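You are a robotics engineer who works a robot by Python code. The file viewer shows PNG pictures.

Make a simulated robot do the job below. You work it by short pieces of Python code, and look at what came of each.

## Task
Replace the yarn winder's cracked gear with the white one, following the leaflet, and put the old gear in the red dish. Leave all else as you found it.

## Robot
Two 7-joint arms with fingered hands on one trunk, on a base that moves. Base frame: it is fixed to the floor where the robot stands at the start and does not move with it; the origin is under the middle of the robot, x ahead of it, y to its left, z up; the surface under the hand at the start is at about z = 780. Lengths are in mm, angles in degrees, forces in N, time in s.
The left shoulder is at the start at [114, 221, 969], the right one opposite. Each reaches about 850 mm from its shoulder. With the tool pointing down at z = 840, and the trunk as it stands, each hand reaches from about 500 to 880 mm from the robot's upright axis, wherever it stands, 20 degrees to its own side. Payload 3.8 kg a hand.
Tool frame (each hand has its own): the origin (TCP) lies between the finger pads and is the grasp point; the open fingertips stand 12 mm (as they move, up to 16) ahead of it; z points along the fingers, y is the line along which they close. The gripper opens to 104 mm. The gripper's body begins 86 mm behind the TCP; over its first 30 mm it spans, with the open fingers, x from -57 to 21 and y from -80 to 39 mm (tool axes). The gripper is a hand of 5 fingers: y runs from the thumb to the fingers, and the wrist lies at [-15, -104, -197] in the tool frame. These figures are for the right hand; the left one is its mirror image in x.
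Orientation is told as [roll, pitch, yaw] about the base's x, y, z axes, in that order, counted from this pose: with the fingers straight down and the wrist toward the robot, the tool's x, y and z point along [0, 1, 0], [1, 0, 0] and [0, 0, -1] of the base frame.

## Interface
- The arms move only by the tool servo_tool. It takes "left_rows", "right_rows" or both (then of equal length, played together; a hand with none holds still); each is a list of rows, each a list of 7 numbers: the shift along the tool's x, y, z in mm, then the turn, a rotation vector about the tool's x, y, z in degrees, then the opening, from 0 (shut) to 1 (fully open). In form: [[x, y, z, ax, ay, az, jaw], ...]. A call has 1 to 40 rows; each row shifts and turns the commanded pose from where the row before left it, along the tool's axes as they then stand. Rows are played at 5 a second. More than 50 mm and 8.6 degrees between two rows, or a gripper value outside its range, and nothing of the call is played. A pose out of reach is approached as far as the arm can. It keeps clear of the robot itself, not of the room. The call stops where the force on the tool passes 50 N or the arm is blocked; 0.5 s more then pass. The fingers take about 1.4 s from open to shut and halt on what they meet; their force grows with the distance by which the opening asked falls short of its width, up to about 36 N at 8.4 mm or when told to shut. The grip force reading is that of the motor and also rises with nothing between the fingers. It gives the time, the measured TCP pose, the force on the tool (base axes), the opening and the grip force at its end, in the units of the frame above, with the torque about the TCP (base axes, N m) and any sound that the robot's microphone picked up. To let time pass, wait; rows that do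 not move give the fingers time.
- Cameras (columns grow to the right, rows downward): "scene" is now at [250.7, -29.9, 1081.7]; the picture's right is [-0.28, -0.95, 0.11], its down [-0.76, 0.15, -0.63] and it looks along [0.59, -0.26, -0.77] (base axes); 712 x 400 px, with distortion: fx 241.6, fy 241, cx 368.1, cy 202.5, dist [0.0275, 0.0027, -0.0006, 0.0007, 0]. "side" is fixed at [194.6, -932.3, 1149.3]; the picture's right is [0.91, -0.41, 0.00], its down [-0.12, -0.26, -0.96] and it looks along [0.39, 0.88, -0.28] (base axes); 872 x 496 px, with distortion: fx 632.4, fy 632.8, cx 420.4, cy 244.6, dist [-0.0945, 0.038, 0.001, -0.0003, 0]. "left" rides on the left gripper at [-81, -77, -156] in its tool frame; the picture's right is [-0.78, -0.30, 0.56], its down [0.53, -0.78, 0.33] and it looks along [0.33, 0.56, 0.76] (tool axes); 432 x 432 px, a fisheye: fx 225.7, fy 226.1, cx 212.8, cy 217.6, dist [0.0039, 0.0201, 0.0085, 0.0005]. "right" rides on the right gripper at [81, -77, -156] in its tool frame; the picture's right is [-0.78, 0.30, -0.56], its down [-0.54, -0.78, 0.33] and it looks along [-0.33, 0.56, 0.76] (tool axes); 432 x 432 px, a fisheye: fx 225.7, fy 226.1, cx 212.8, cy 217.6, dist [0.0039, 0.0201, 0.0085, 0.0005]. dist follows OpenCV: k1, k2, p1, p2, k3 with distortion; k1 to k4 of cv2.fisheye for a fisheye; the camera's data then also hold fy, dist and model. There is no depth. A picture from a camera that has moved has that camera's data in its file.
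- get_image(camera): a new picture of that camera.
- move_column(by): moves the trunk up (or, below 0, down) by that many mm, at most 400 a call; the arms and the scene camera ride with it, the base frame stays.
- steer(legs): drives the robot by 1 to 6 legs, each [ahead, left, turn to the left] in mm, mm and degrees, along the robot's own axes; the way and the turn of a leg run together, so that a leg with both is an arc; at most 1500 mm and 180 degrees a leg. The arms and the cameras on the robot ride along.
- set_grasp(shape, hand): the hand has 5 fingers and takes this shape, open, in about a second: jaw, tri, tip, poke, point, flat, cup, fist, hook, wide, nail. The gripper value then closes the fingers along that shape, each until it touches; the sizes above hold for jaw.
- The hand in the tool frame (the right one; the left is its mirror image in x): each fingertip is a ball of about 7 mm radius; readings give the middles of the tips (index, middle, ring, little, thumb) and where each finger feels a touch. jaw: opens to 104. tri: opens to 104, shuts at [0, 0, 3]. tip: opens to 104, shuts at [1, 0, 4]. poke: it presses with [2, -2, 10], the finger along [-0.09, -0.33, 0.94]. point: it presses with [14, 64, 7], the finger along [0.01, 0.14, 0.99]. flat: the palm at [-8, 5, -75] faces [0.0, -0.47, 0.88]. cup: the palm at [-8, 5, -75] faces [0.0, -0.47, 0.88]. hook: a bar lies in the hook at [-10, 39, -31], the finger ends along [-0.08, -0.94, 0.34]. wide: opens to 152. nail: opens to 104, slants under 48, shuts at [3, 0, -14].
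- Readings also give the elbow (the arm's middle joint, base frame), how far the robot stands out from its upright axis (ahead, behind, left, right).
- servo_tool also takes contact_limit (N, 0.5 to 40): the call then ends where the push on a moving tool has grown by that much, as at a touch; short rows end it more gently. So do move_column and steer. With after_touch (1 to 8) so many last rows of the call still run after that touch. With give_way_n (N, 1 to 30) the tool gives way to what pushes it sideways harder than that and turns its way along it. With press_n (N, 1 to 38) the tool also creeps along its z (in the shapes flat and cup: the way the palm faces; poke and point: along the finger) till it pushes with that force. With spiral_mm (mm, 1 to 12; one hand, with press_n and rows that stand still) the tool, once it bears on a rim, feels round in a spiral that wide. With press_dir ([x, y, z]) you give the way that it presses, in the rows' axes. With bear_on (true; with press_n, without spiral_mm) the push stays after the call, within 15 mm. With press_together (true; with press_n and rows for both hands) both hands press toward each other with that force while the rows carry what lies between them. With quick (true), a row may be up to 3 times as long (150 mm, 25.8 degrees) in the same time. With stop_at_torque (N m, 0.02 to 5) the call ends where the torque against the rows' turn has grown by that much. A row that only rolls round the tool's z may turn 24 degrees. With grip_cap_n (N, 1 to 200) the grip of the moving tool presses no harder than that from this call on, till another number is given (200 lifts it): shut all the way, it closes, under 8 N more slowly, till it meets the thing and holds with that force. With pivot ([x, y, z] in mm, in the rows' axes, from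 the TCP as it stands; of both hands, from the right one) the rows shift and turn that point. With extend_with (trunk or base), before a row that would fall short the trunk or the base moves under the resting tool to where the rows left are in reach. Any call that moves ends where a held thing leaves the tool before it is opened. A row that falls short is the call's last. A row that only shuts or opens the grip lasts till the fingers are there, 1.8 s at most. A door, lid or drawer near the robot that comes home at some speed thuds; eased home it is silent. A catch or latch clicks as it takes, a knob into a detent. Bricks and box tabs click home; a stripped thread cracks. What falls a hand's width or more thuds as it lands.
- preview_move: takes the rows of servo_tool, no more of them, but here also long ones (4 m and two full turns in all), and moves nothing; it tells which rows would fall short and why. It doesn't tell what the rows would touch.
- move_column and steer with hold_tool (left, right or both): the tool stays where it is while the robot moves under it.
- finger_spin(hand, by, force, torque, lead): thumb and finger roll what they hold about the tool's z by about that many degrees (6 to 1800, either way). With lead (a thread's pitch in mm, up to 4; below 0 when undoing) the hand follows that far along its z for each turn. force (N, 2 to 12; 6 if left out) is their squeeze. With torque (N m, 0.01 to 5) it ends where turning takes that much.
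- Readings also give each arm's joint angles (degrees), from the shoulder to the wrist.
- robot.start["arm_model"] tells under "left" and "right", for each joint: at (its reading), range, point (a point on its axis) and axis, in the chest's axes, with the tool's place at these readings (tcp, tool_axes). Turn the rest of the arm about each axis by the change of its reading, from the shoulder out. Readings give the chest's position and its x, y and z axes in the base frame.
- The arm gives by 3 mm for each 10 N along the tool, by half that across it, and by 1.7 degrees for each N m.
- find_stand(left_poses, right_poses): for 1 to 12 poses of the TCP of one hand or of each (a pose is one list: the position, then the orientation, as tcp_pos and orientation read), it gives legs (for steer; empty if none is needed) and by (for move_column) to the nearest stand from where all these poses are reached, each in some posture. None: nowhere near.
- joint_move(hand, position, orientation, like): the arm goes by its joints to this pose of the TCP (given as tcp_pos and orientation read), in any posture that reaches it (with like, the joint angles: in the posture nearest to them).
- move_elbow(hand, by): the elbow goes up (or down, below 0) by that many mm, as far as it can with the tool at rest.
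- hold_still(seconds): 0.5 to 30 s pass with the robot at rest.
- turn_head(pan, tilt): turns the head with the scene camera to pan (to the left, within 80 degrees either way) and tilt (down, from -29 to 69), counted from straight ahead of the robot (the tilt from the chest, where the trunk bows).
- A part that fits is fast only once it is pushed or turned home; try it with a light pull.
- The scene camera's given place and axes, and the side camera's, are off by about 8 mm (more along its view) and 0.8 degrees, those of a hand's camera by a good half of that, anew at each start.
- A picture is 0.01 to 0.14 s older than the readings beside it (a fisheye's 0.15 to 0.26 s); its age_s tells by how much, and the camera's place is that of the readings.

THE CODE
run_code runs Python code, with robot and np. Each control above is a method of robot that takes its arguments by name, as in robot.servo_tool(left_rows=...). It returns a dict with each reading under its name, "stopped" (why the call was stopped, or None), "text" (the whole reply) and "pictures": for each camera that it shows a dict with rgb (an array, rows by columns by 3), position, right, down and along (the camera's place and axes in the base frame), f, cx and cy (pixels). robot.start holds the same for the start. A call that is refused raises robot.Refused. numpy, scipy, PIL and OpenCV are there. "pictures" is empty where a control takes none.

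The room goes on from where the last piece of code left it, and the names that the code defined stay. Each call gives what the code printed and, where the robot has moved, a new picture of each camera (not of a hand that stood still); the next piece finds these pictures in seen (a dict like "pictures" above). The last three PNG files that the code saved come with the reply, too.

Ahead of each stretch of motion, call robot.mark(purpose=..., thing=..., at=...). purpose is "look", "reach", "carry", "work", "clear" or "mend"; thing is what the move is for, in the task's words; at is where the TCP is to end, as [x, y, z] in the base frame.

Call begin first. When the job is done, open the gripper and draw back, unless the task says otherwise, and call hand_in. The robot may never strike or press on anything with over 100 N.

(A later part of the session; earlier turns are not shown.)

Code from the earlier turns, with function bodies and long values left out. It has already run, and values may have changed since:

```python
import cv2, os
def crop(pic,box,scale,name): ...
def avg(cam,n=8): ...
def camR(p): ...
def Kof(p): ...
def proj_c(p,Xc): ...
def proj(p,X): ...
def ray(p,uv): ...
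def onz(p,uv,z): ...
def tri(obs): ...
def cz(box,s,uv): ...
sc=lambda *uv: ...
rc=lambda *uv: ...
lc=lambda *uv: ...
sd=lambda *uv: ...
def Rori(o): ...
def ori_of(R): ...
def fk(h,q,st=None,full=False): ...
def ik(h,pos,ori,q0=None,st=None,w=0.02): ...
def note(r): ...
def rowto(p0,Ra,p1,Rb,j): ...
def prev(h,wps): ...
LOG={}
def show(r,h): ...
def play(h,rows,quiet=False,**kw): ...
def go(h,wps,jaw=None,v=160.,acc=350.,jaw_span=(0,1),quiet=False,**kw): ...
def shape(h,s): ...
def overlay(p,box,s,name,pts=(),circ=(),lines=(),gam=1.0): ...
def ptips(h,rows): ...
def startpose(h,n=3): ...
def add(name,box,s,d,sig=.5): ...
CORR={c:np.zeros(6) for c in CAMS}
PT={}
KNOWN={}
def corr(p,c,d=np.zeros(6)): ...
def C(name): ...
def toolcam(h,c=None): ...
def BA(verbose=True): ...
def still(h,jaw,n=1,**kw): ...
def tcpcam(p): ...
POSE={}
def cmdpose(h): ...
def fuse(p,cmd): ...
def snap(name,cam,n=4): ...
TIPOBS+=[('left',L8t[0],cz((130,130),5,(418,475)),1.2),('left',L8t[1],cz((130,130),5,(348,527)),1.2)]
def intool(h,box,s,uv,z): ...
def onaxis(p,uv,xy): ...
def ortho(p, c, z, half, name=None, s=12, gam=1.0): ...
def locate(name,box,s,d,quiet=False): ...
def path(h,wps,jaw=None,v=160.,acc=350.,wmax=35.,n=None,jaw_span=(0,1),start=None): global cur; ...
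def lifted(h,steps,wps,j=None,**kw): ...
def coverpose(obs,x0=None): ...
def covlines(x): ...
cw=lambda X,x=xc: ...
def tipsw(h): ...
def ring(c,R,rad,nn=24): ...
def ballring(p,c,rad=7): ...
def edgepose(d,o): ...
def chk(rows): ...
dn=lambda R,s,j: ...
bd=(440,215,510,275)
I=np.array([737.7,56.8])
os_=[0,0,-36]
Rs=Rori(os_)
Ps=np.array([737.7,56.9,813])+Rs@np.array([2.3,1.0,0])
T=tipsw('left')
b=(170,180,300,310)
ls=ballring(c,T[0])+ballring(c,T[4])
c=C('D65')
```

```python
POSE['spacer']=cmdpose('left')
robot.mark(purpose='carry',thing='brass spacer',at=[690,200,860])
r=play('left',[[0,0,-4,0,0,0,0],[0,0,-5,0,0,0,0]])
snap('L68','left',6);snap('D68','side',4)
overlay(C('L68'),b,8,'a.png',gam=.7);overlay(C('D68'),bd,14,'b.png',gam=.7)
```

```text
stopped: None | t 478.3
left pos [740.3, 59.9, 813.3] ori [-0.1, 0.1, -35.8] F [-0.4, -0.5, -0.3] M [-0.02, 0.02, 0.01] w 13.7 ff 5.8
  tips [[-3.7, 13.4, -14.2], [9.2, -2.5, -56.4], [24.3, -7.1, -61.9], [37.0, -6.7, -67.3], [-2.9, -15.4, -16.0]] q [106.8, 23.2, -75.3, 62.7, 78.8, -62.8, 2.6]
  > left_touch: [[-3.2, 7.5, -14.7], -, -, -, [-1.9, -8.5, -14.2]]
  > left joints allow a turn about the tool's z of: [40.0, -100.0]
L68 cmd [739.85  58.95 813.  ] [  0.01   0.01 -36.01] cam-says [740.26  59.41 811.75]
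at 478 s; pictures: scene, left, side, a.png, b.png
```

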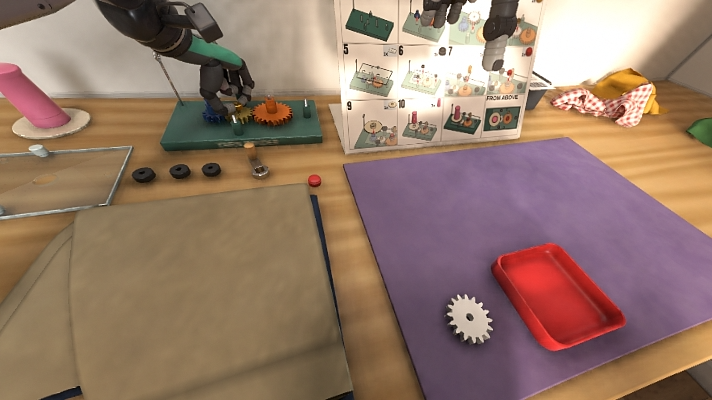

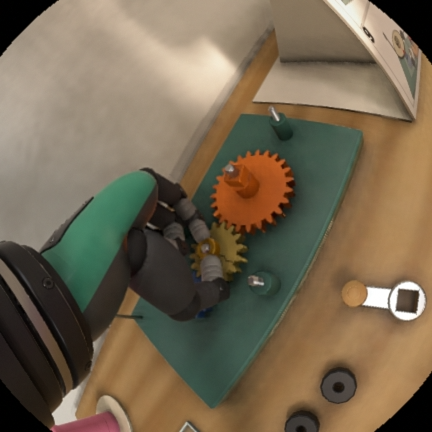

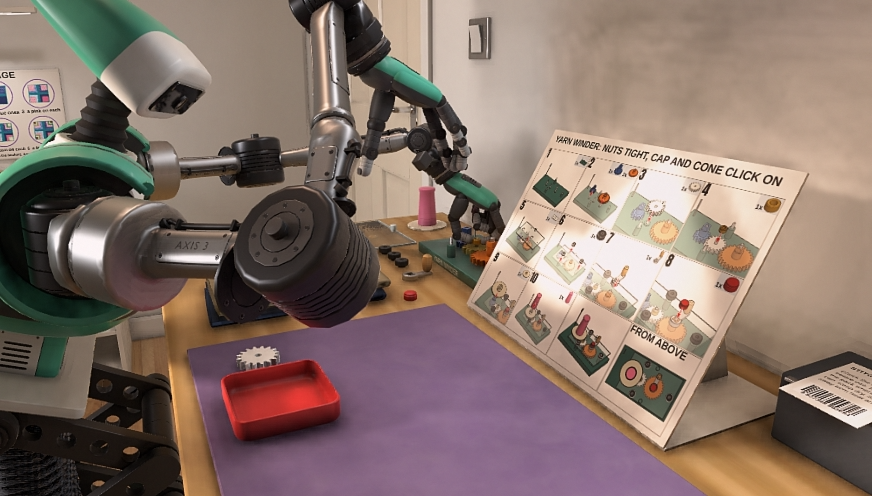

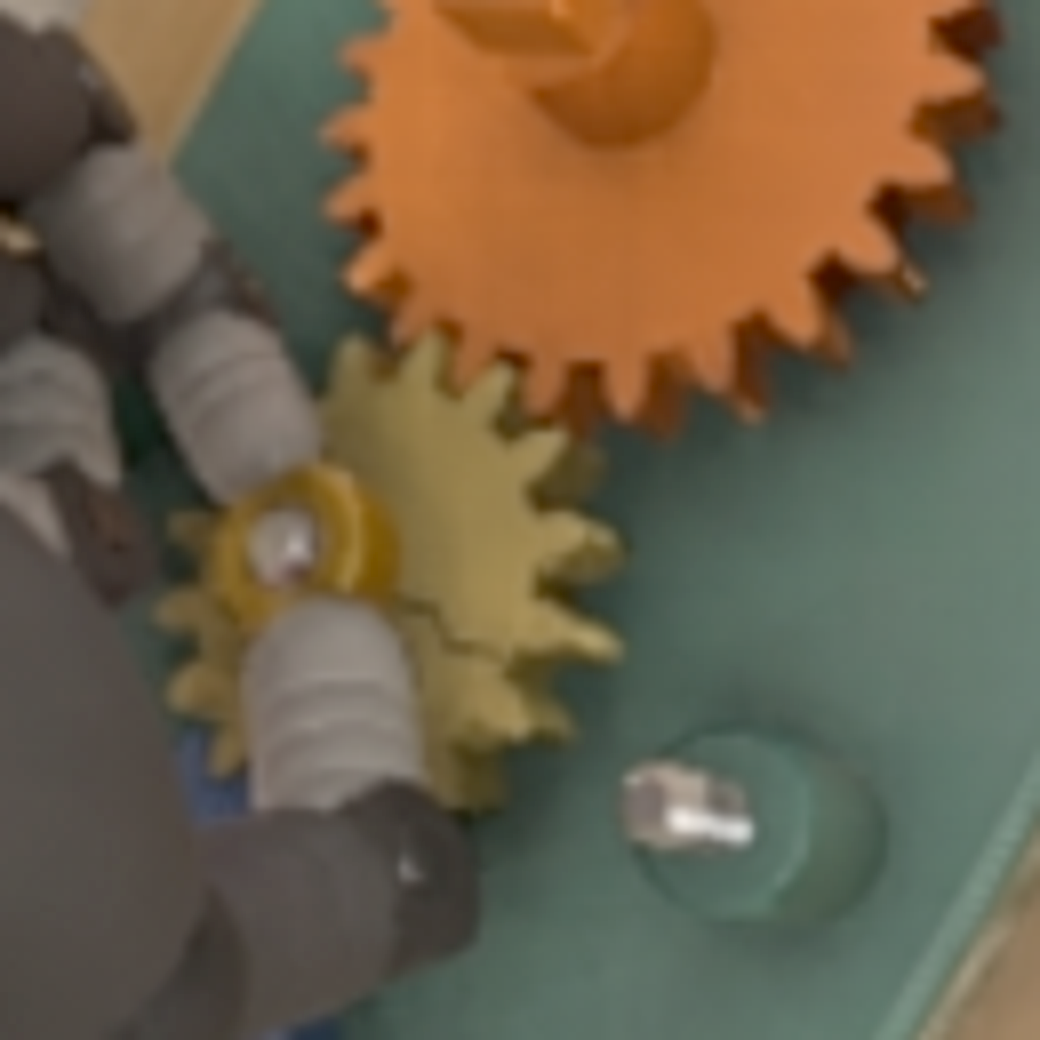

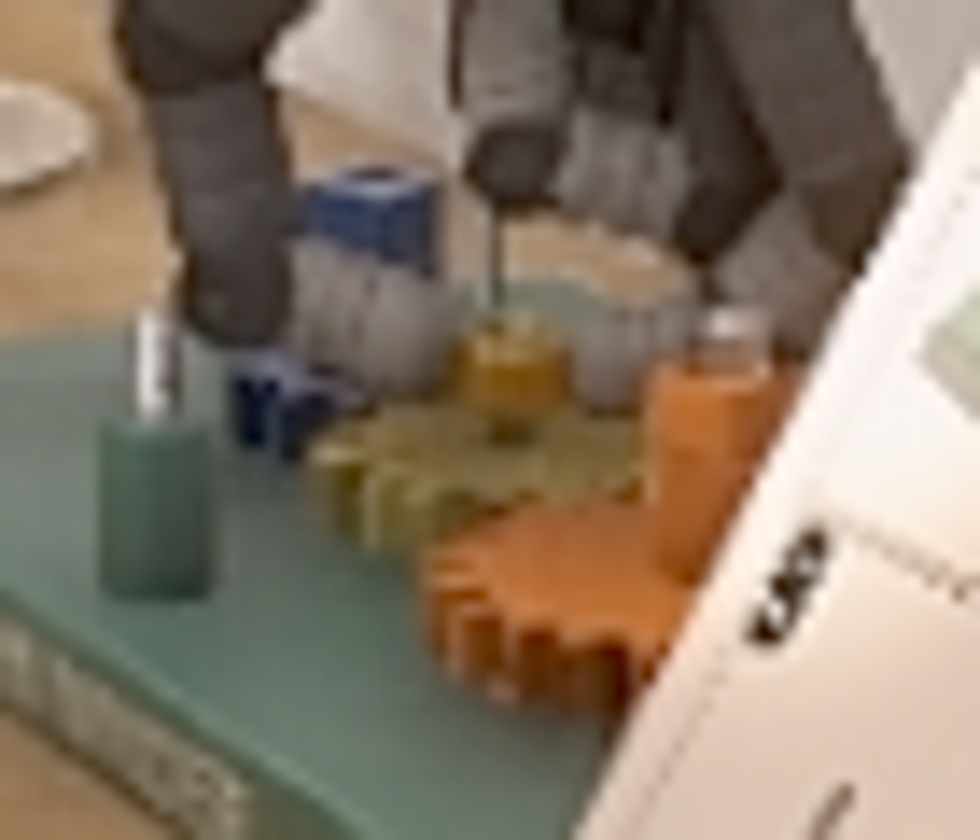

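```python
robot.mark(purpose='carry',thing='brass spacer',at=[655,290,830])
rows=lifted('left',[6,8,10],[([738,62,858],[0,0,-36]),([700,150,868],[0,0,-40]),([655,290,830],[0,0,-45])],v=140,acc=300)
print(robot.preview_move(left_rows=rows)['text'])
r=play('left',rows)
snap('L69','left',6);snap('S69','scene',8);snap('D69','side',6)
crop(LOG['L69'],(170,180,300,310),8,'a.png');crop(LOG['S69'],(190,75,320,145),8,'b.png')
for ps in [0,10,20,30,35,40,-30]:
    print(ps,prev('right',[([738,57,880],[0,0,ps]),([738,57,811],[0,0,ps])]).split('\nright fingertips')[0])
```

```text
every row is in reach
left fingertips at the last pose, as now bent (base frame): [[662.0, 279.0, 845.0], [659.0, 298.0, 887.0], [668.0, 313.0, 893.0], [676.0, 321.0, 899.0], [642.0, 298.0, 847.0]]
stopped: None | t 481.8
left pos [656.3, 289.5, 830.6] ori [0.0, -0.2, -44.9] F [-0.1, 0.2, 0.4] M [0.01, -0.02, 0.0] w 13.3 ff 5.1
  tips [[-3.7, 13.4, -14.2], [9.3, -2.4, -56.9], [24.4, -5.3, -63.4], [37.4, -5.9, -69.2], [-2.7, -14.9, -15.1]] q [100.2, 59.6, -65.9, 82.2, 97.7, -69.7, -25.4]
  > left_touch: [[-3.2, 8.6, -14.2], -, -, -, [-2.0, -8.3, -14.9]]
  > left joints allow a turn about the tool's z of: [70.0, -180.0]
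L69 cmd [654.95 289.9  831.  ] [  0.   0. -45.] cam-says [655.67 289.78 829.6 ]
0 every row is in reach
10 every row is in reach
20 every row is in reach
30 every row is in reach
35 every row is in reach
40 right hand would fall short: row 1, 2 (row 1: joint 7 at its end (1 is at the shoulder); short by 22.0 mm and 2.0 degrees; another posture of the arm reaches the last pose; with extend_with the robot looks for a place from which the rows are in reach)
-30 every row is in reach
at 482 s; pictures: scene, left, side, a.png, b.png
```

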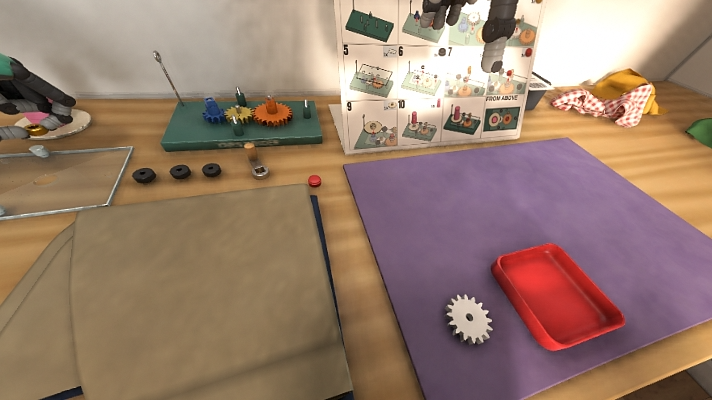

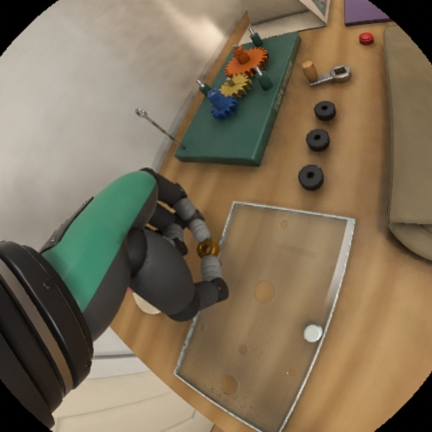

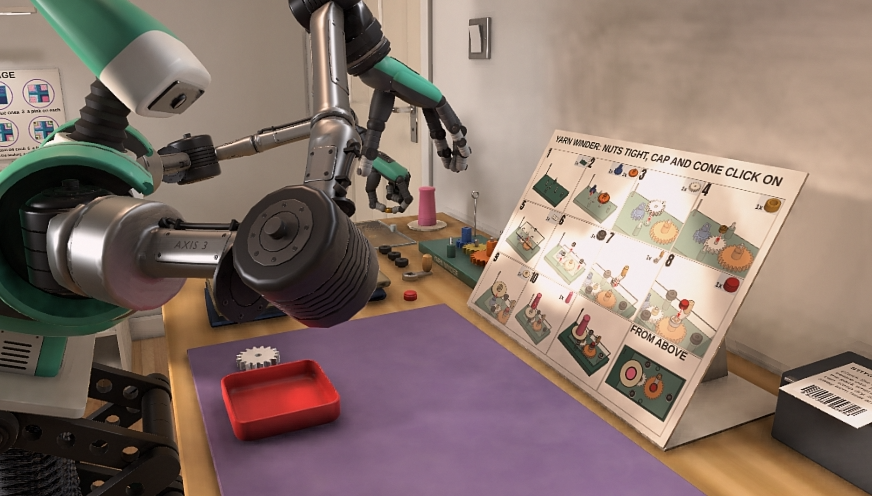

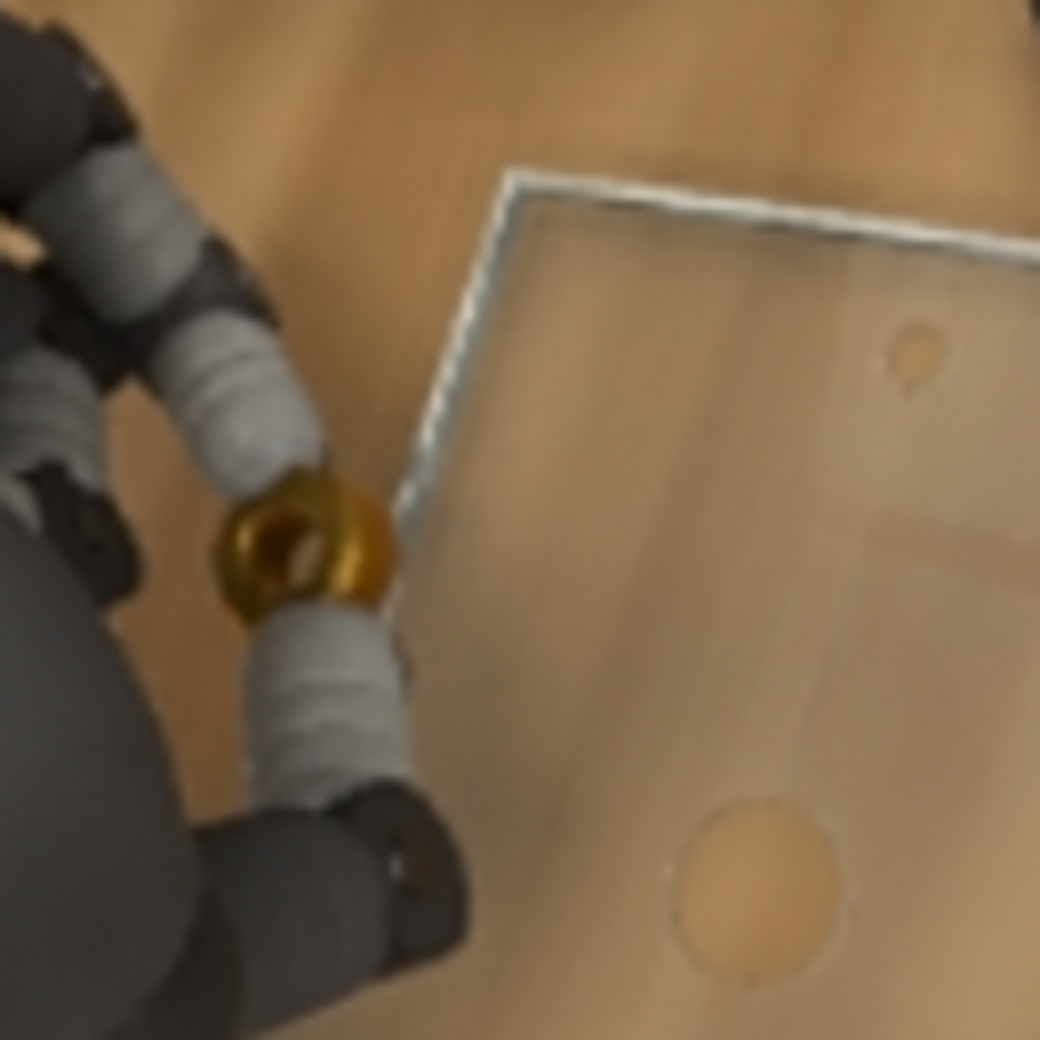

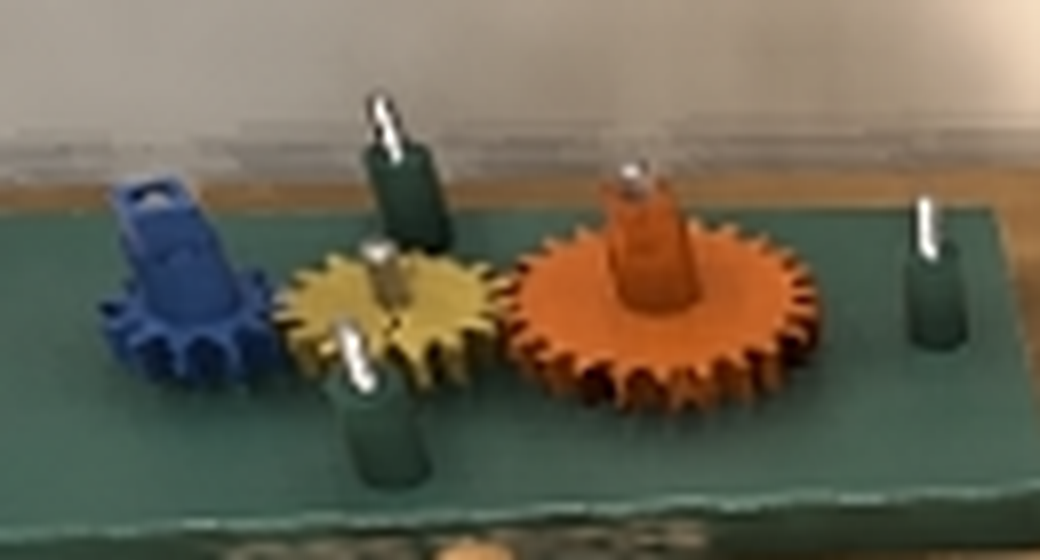

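```python
robot.mark(purpose='reach',thing='cracked gear',at=[738,57,812])
w=[([590,-50,965],[0,0,15]),([705,42,905],[0,0,28]),([738,57,875],[0,0,30])]
print(prev('right',w))
shape('right','tri')
r=go('right',w,jaw=0.6,v=200,acc=350,jaw_span=(.3,.9))
snap('R70','right',8);snap('L70','left',4);snap('D70','side',4)
crop(LOG['R70'],(0,0,432,432),2.5,'a.png')
```

```text
every row is in reach
right fingertips at the last pose, as now bent (base frame): [[785.0, 91.0, 872.0], [795.0, 77.0, 871.0], [803.0, 62.0, 875.0], [809.0, 48.0, 894.0], [687.0, 27.0, 873.0]]
stopped: None | t 482.7
right pos [496.9, -203.1, 1019.2] ori [-0.1, 0.0, 0.0] F [-1.5, 0.2, -0.6] M [0.0, 0.0, 0.03] w 102.3 ff 0.1
  tips [[8.3, 57.9, 2.7], [-9.4, 59.1, 3.7], [-24.7, -7.2, -51.7], [-35.7, -9.3, -55.2], [-0.2, -58.6, 1.8]] q [109.3, 52.5, -41.0, 118.3, -103.4, 114.3, -127.0]
  > left_touch: [[-3.2, 7.6, -14.0], -, -, -, [-2.4, -8.6, -14.8]]
stopped: None | t 486.5
right pos [739.7, 56.5, 874.0] ori [0.2, 0.0, 30.1] F [0.1, -0.9, 0.3] M [0.02, -0.04, 0.0] w 62.7 ff 0.1
  tips [[9.7, 38.1, 3.1], [-9.7, 38.2, 4.3], [-25.1, -7.4, -55.7], [-36.5, -8.4, -62.5], [0.4, -38.4, 3.2]] q [112.8, 2.8, -69.8, 47.9, -111.3, 69.7, -165.9]
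  > left_touch: [[-2.7, 7.8, -13.0], -, -, -, [-2.2, -10.2, -13.9]]
  > right joints allow a turn about the tool's z of: [60.0, 0.0]
R70 cmd [738.   56.5 875. ] [ 0.03 -0.02 29.99] cam-says [739.4  57.2 873.6]
L70 cmd [654.95 289.9  831.  ] [  0.   0. -45.] cam-says [655.81 290.05 829.56]
at 487 s; pictures: scene, right, side, a.png
```

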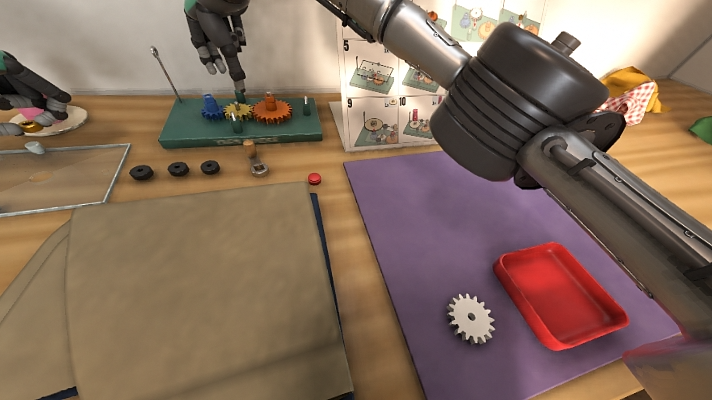

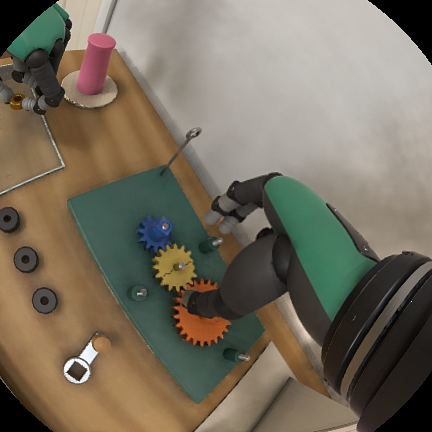

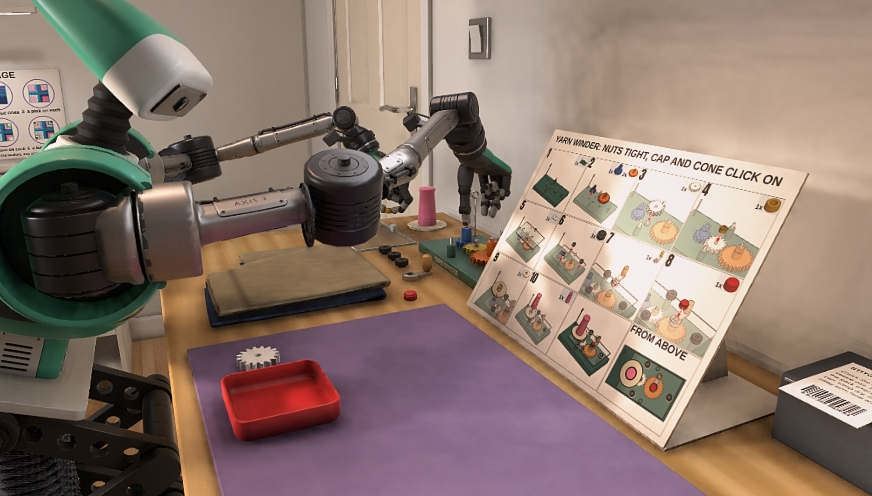

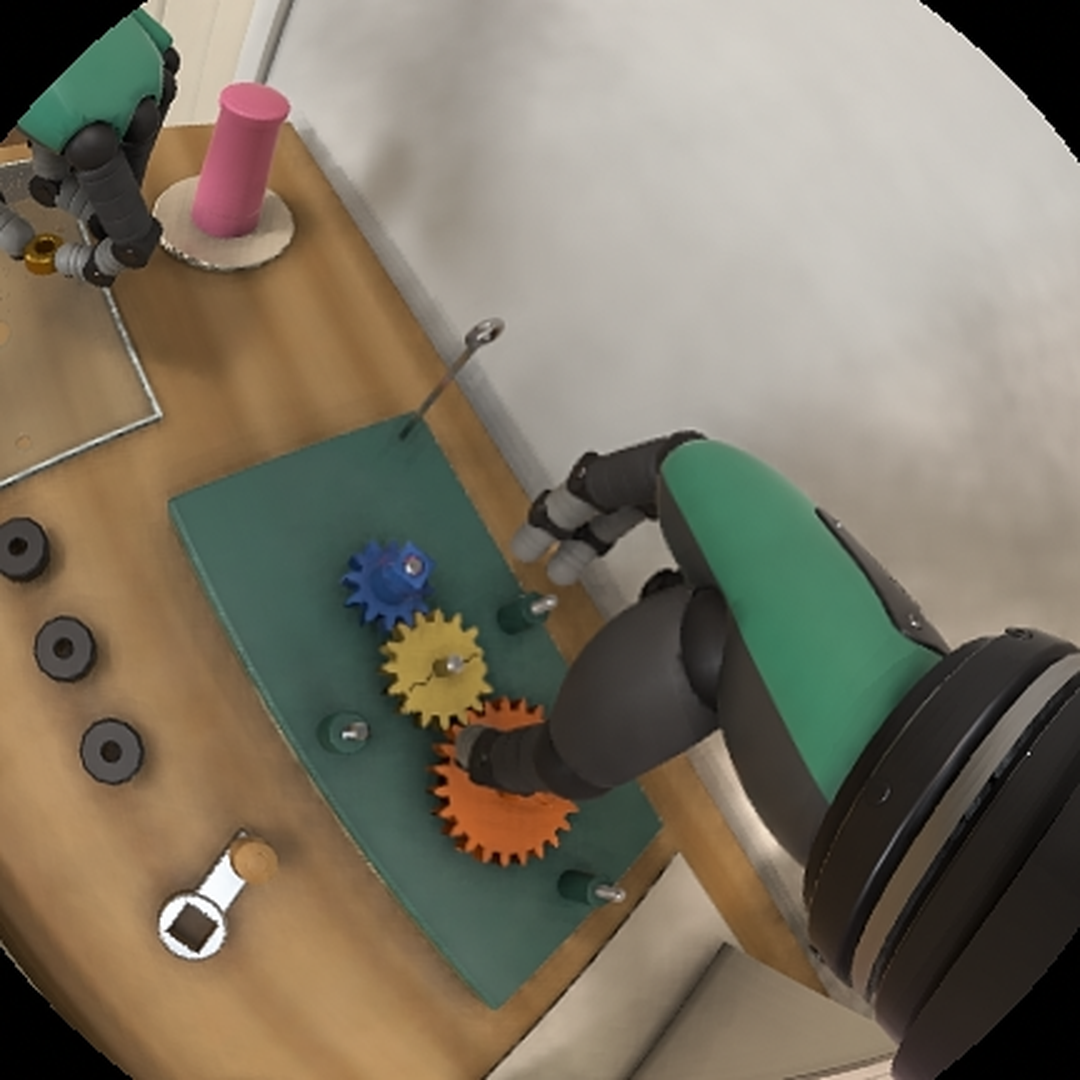

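```python
print(CORR); print(TIPOBS[:3],len(TIPOBS),KNOWN if len(str(KNOWN))<1500 else list(KNOWN))
br=(110,190,270,380);c=C('R70');T=tipsw('right')
ls=ballring(c,T[0])+ballring(c,T[1])+ballring(c,T[4])
PT['studB']=np.array([789.6,54.9,837.5]);PT['pinI']=np.array([737.6,56.9,825.8])
overlay(c,br,6,'a.png',pts=[PT[k] for k in['studF','studB','studR','pinI','pinBlue']],lines=ls)
crop(c,br,6,'b.png')
crop(c,(0,170,220,420),4.5,'c.png')
```

```text
{'left': array([-0.23,  5.83,  0.88,  0.08,  0.35, -0.23]), 'right': array([ 2.17,  3.37, -1.85, -0.47,  0.11,  0.24]), 'scene': array([-0.32, -1.49,  7.02,  0.46,  0.08, -0.11]), 'side': array([-3.57,  2.05, -0.87,  0.07, -0.32,  0.64])}
[('left', [-8.7, 39.3, 2.2], (210.11111111111111, 214.22222222222223), 1.2), ('left', [8.6, 39.4, 4.5], (196.22222222222223, 225.11111111111111), 1.2), ('left', [0.1, -38.5, 2.7], (230.11111111111111, 294.0), 3.0)] 5 {'matTL': (array([ 590., -117.,  782.]), [100, 100, 3]), 'leafBL': (array([ 630., -120.,  781.]), [100, 100, 3]), 'stand': (array([ 820., -120.,  782.]), [100, 100, 3]), 'cap': (array([735.3,  -3.2, 850. ]), [0.8, 0.8, 50]), 'pinO': (array([735.3,  -2.9, 846. ]), [0.8, 0.8, 50]), 'conetop': (array([739.6,  98.8, 917. ]), [1, 1, 50]), 'studR': (array([733.95, -70.05, 838.  ]), [1, 1, 0.5])}
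at 487 s; pictures: scene, side, a.png, b.png, c.png
```

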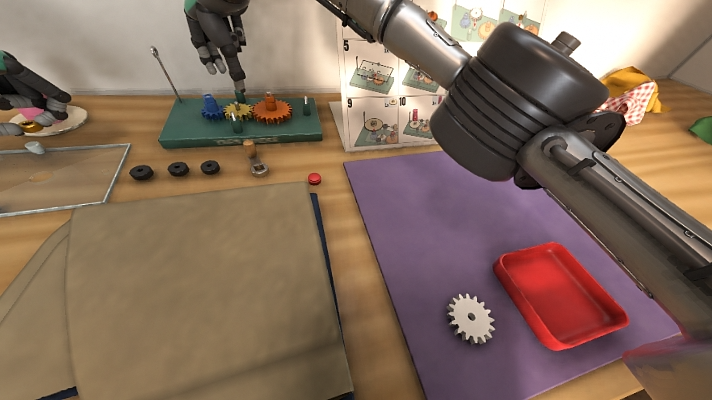

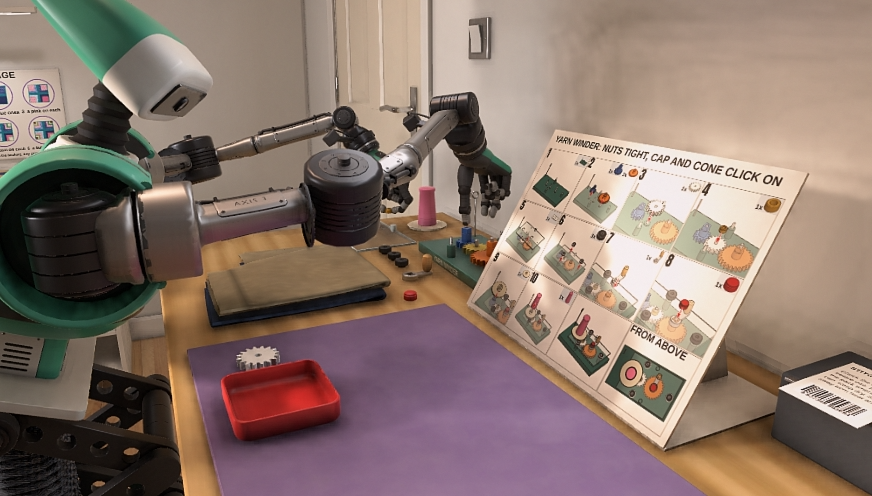

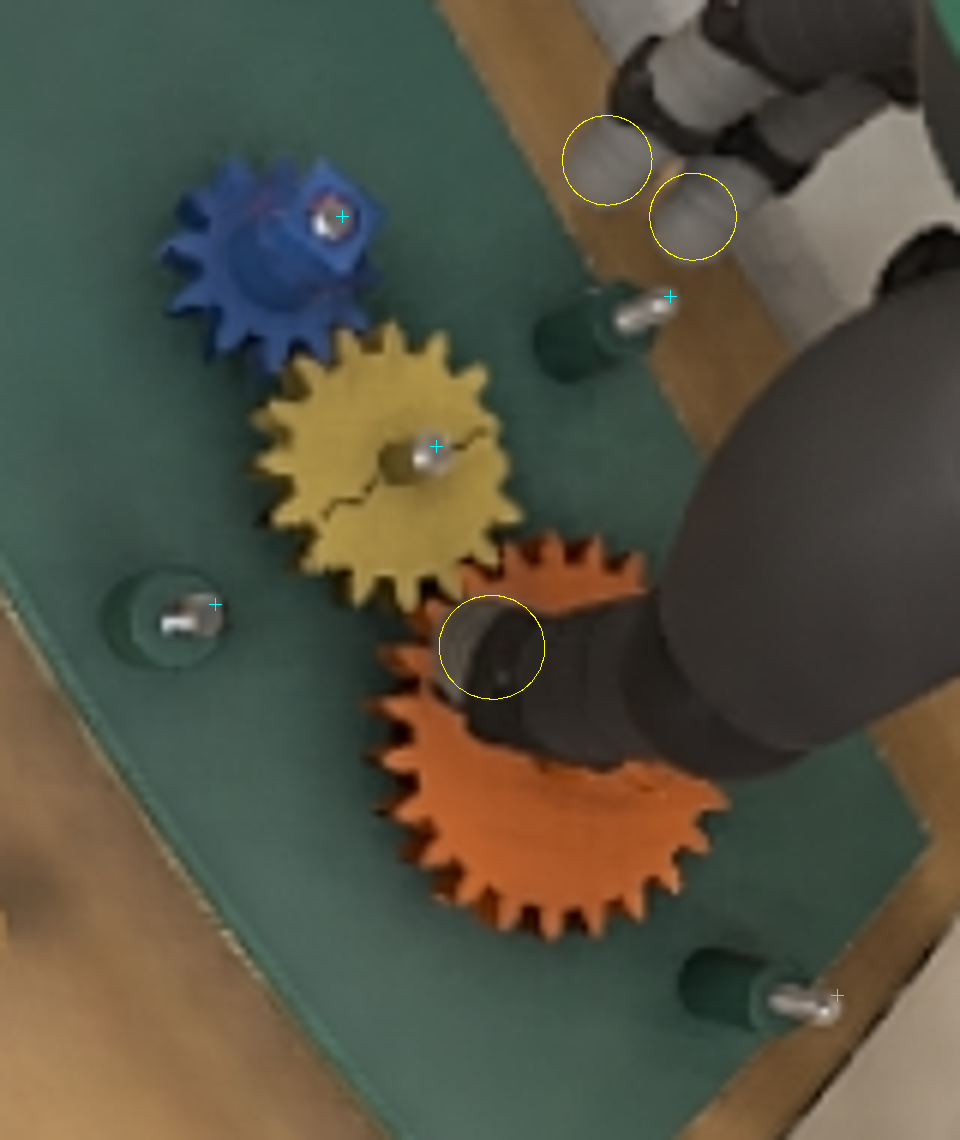

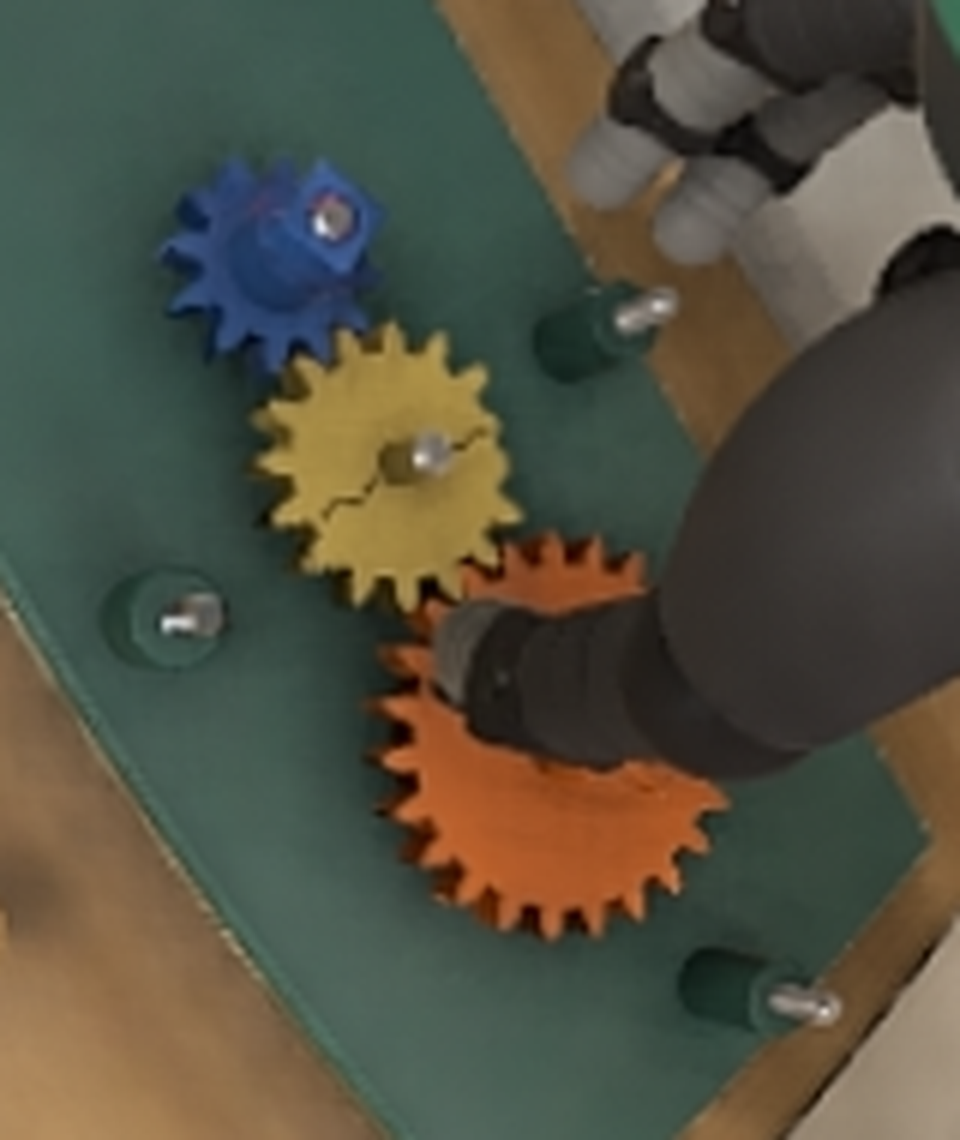

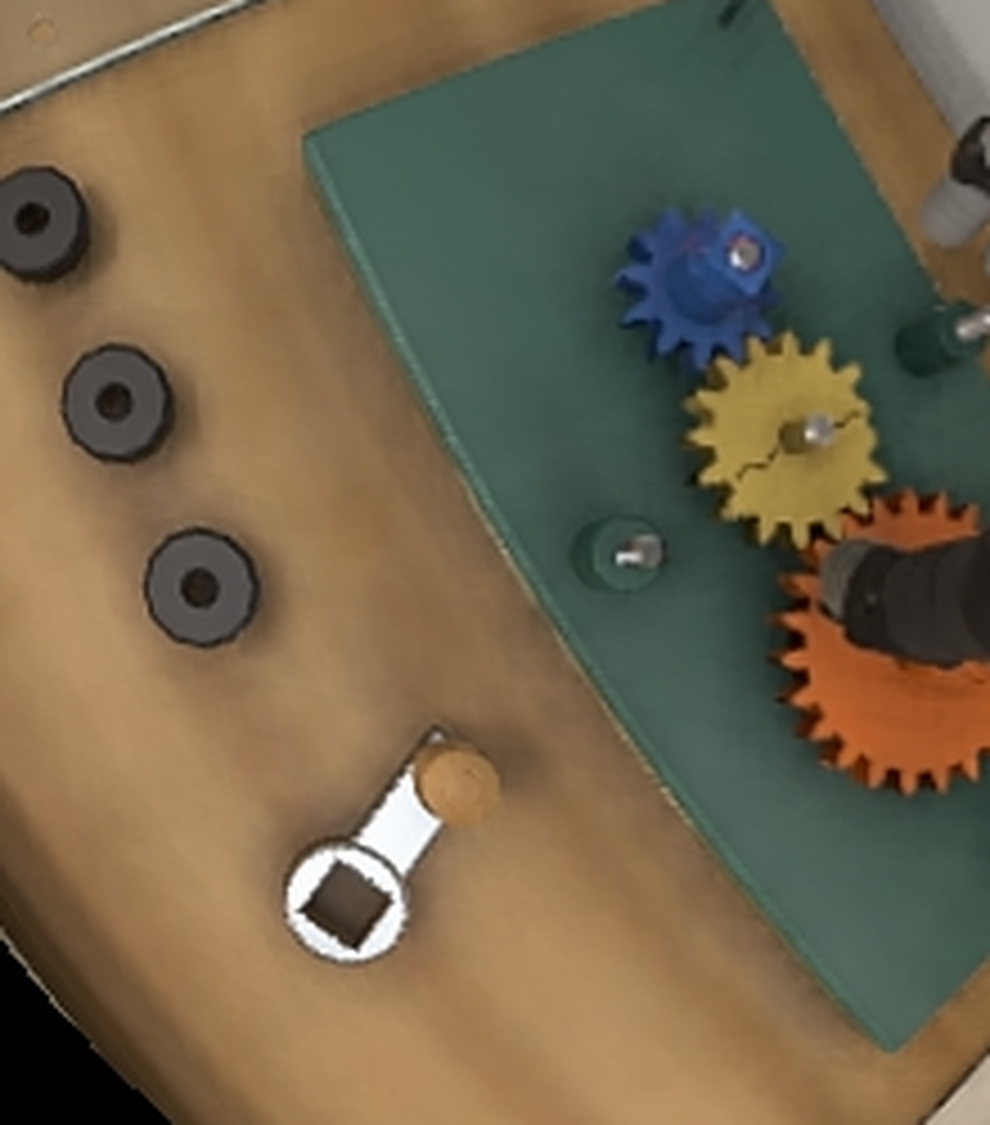

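```python
PT['n1']=np.array([605.4,99.6,793.5]);PT['n2']=np.array([607.9,143.0,793.5]);PT['n3']=np.array([607.1,189.1,793.5])
b2=(0,170,220,420)
def conv(bx,s,uv,bt,st):
    q=cz(bx,s,uv);return ((q[0]+.5-bt[0])*st-.5,(q[1]+.5-bt[1])*st-.5)
d={'studF':(207,612),'studB':(663,303),'studR':(825,1006),'pinI':(432,452),'pinBlue':(331,217)}
d.update({k:conv(b2,4.5,uv,br,6) for k,uv in {'n1':(200,587),'n2':(114,402),'n3':(32,217),'baseFL':(305,136)}.items()})
t,Rt=locate('R70',br,6,d)
def phase(p,c,z,r0,r1,N,mask=None,col=None):
    a=np.radians(np.arange(0,360,1.));rr=np.linspace(r0,r1,6)
    X=np.stack([c[0]+np.outer(rr,np.cos(a)),c[1]+np.outer(rr,np.sin(a)),np.full((6,360),z)],-1).reshape(-1,3)
    uv=proj(p,X).reshape(6,360,2).astype(np.float32);im=cv2.remap(p['rgb'].astype(np.float32),uv[...,0],uv[...,1],cv2.INTER_CUBIC).mean(0)
    s=im@np.array(col if col is not None else [1,1,1.]);w=np.ones(360) if mask is None else mask(np.degrees(a)).astype(float)
    from scipy.ndimage import gaussian_filter1d as gf
    out={}
    for n_ in (N if hasattr(N,'__len__') else [N]):
        sg=360/n_*.7;s0=s-gf(s*w,sg,mode='wrap')/np.maximum(gf(w,sg,mode='wrap'),1e-3)
        f=(s0*w*np.exp(1j*n_*a)).sum()/w.sum();out[n_]=(round(abs(f),1),round((np.degrees(np.angle(f))/n_)%(360/n_),2))
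    return out
c=C('R70')
print('idler',phase(c,(737.6,56.9),812.5,22.5,25,[15,16,17,18],col=[.3,1,-1]))
print('blue',phase(c,(738.9,98.2),812.5,16.5,19,[10,11,12,13],col=[-.5,-.3,1],mask=lambda a:(a>60)&(a<250)))
print('orange',phase(c,(735.7,-3),812.5,35.5,38,[24,25,26,27,28],col=[1,0,-.5],mask=lambda a:(a>150)&(a<270)))
ortho(c,(737,45),812.5,85,'a.png',s=6);ortho(c,(737.6,56.9),812.5,42,'b.png',s=12);
```

```text
R70 shift [ 1.53  0.06 -0.43 -0.09 -0.1   0.1 ] res px [-0.4 -0.3  0.2 -0.3  0.9 -0.5 -0.7 -0.1  0.5  0.5  0.2 -0.2  0.2 -0.4  0.1 -0.  -0.3  1.1]
  true TCP [740.64  56.68 874.21] [ 0.04 -0.04 30.18]  minus cmd [ 2.64  0.18 -0.79]
idler {15: (np.float64(5.9), np.float64(4.85)), 16: (np.float64(16.0), np.float64(12.55)), 17: (np.float64(3.5), np.float64(7.35)), 18: (np.float64(0.2), np.float64(15.93))}
blue {10: (np.float64(2.6), np.float64(17.46)), 11: (np.float64(4.7), np.float64(7.15)), 12: (np.float64(9.3), np.float64(21.86)), 13: (np.float64(6.0), np.float64(6.13))}
orange {24: (np.float64(20.3), np.float64(14.83)), 25: (np.float64(15.0), np.float64(8.68)), 26: (np.float64(7.0), np.float64(3.96)), 27: (np.float64(6.7), np.float64(1.26)), 28: (np.float64(8.2), np.float64(9.71))}
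at 487 s; pictures: a.png, b.png
```

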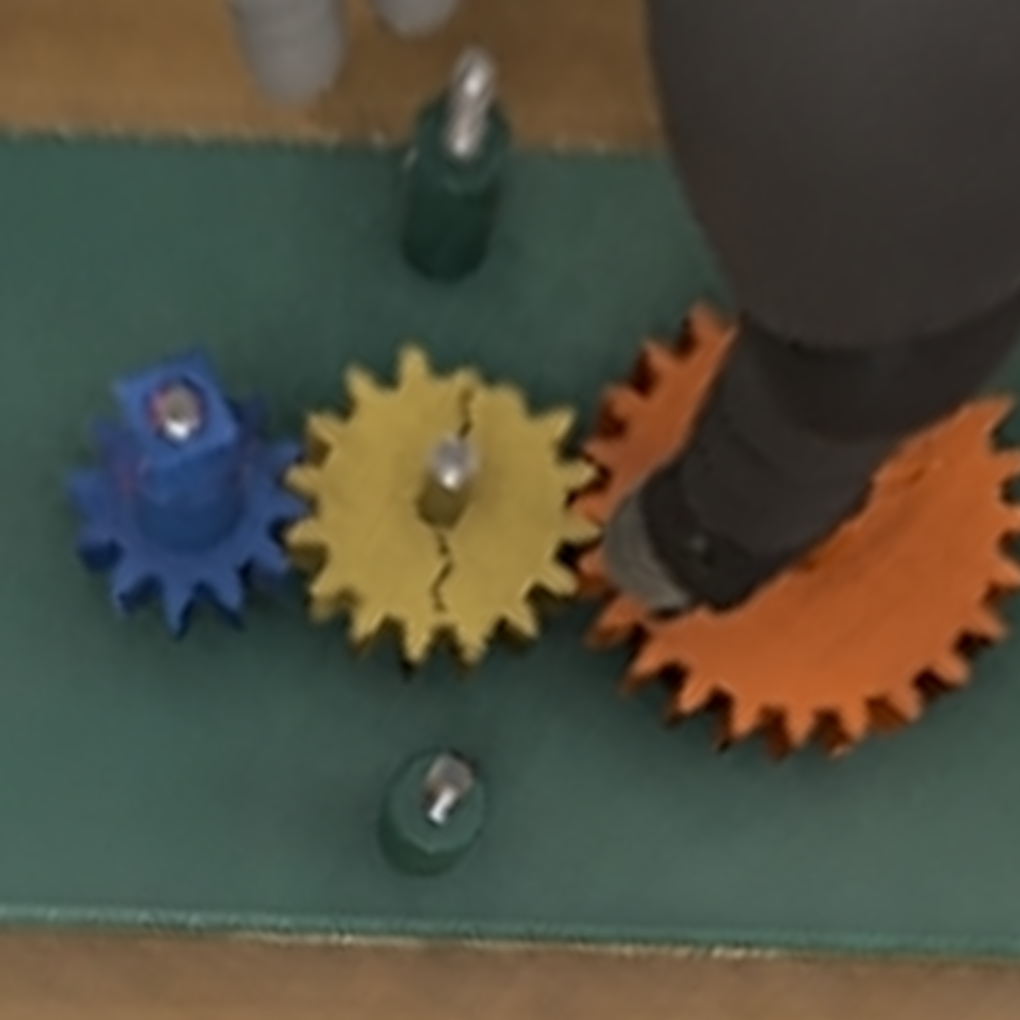

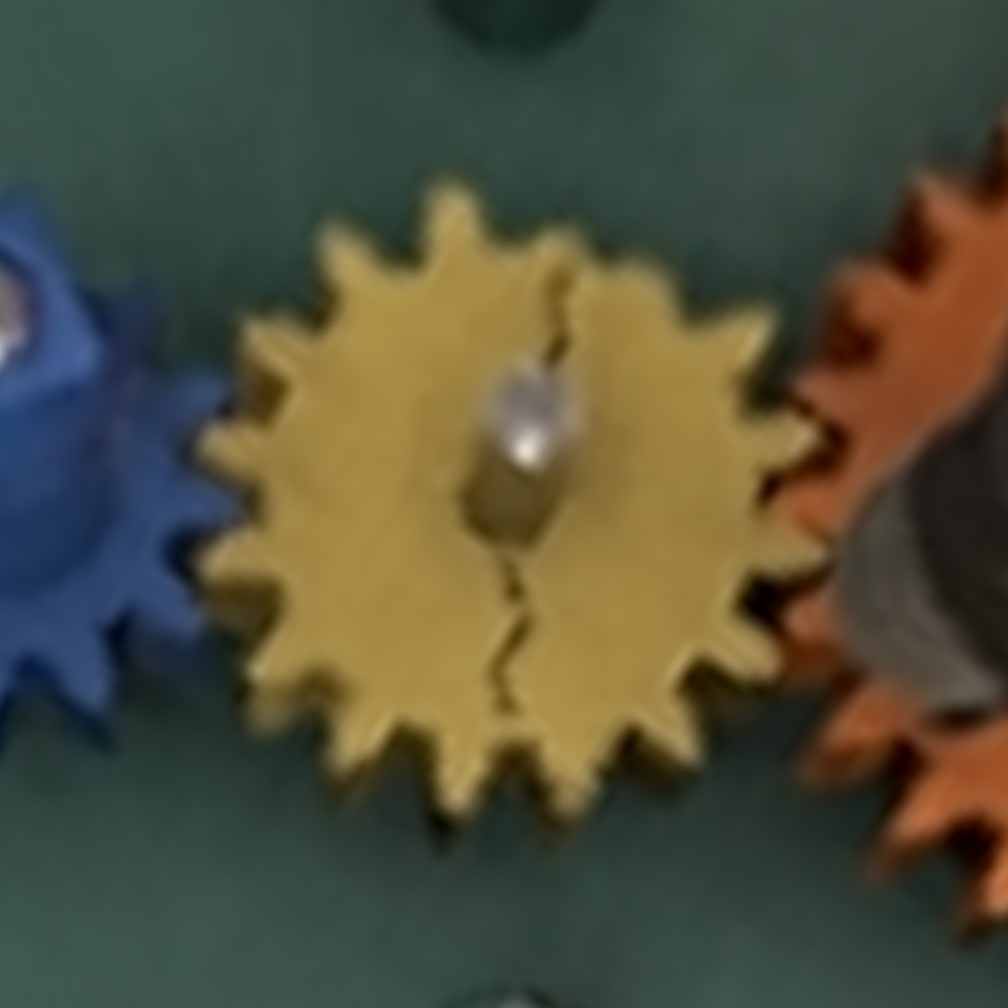

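```python
oG=[0,0,27];PG=np.array([735.0,56.5,813.2])
r=go('right',[(PG+[0,0,28],oG)],jaw=0.575,v=80,quiet=True)
r=go('right',[(PG,oG)],v=24,contact_limit=3)
snap('R71','right',8);snap('L71','left',4);snap('D71','side',4)
c=C('R71');T=tipsw('right');br2=(130,170,290,330)
overlay(c,br2,6.5,'a.png',pts=[PT[k] for k in['studF','studB','pinI','pinBlue']],lines=ballring(c,T[0])+ballring(c,T[1])+ballring(c,T[4]),gam=.8)
crop(LOG['D71'],bd,14,'b.png')
```

```text
stopped: None | t 489.4
right pos [734.4, 56.1, 813.7] ori [0.3, 0.2, 27.3] F [-0.2, -0.3, 0.3] M [-0.01, 0.03, 0.0] w 60.8 ff 0.2
  tips [[8.7, 36.5, 3.6], [-9.3, 36.8, 4.0], [-25.1, -7.4, -55.7], [-36.5, -8.4, -62.5], [0.0, -37.4, 3.8]] q [107.3, 5.7, -73.6, 54.2, -115.4, 65.6, -158.9]
  > left_touch: [[-3.7, 7.5, -13.3], -, -, -, [-1.5, -8.9, -15.1]]
  > right joints allow a turn about the tool's z of: [60.0, -10.0]
R71 cmd [734.95  56.5  813.  ] [ 0.    0.01 27.01] cam-says [734.29  56.48 812.59]
L71 cmd [654.95 289.9  831.  ] [  0.   0. -45.] cam-says [655.81 290.05 829.56]
at 489 s; pictures: scene, right, side, a.png, b.png
```

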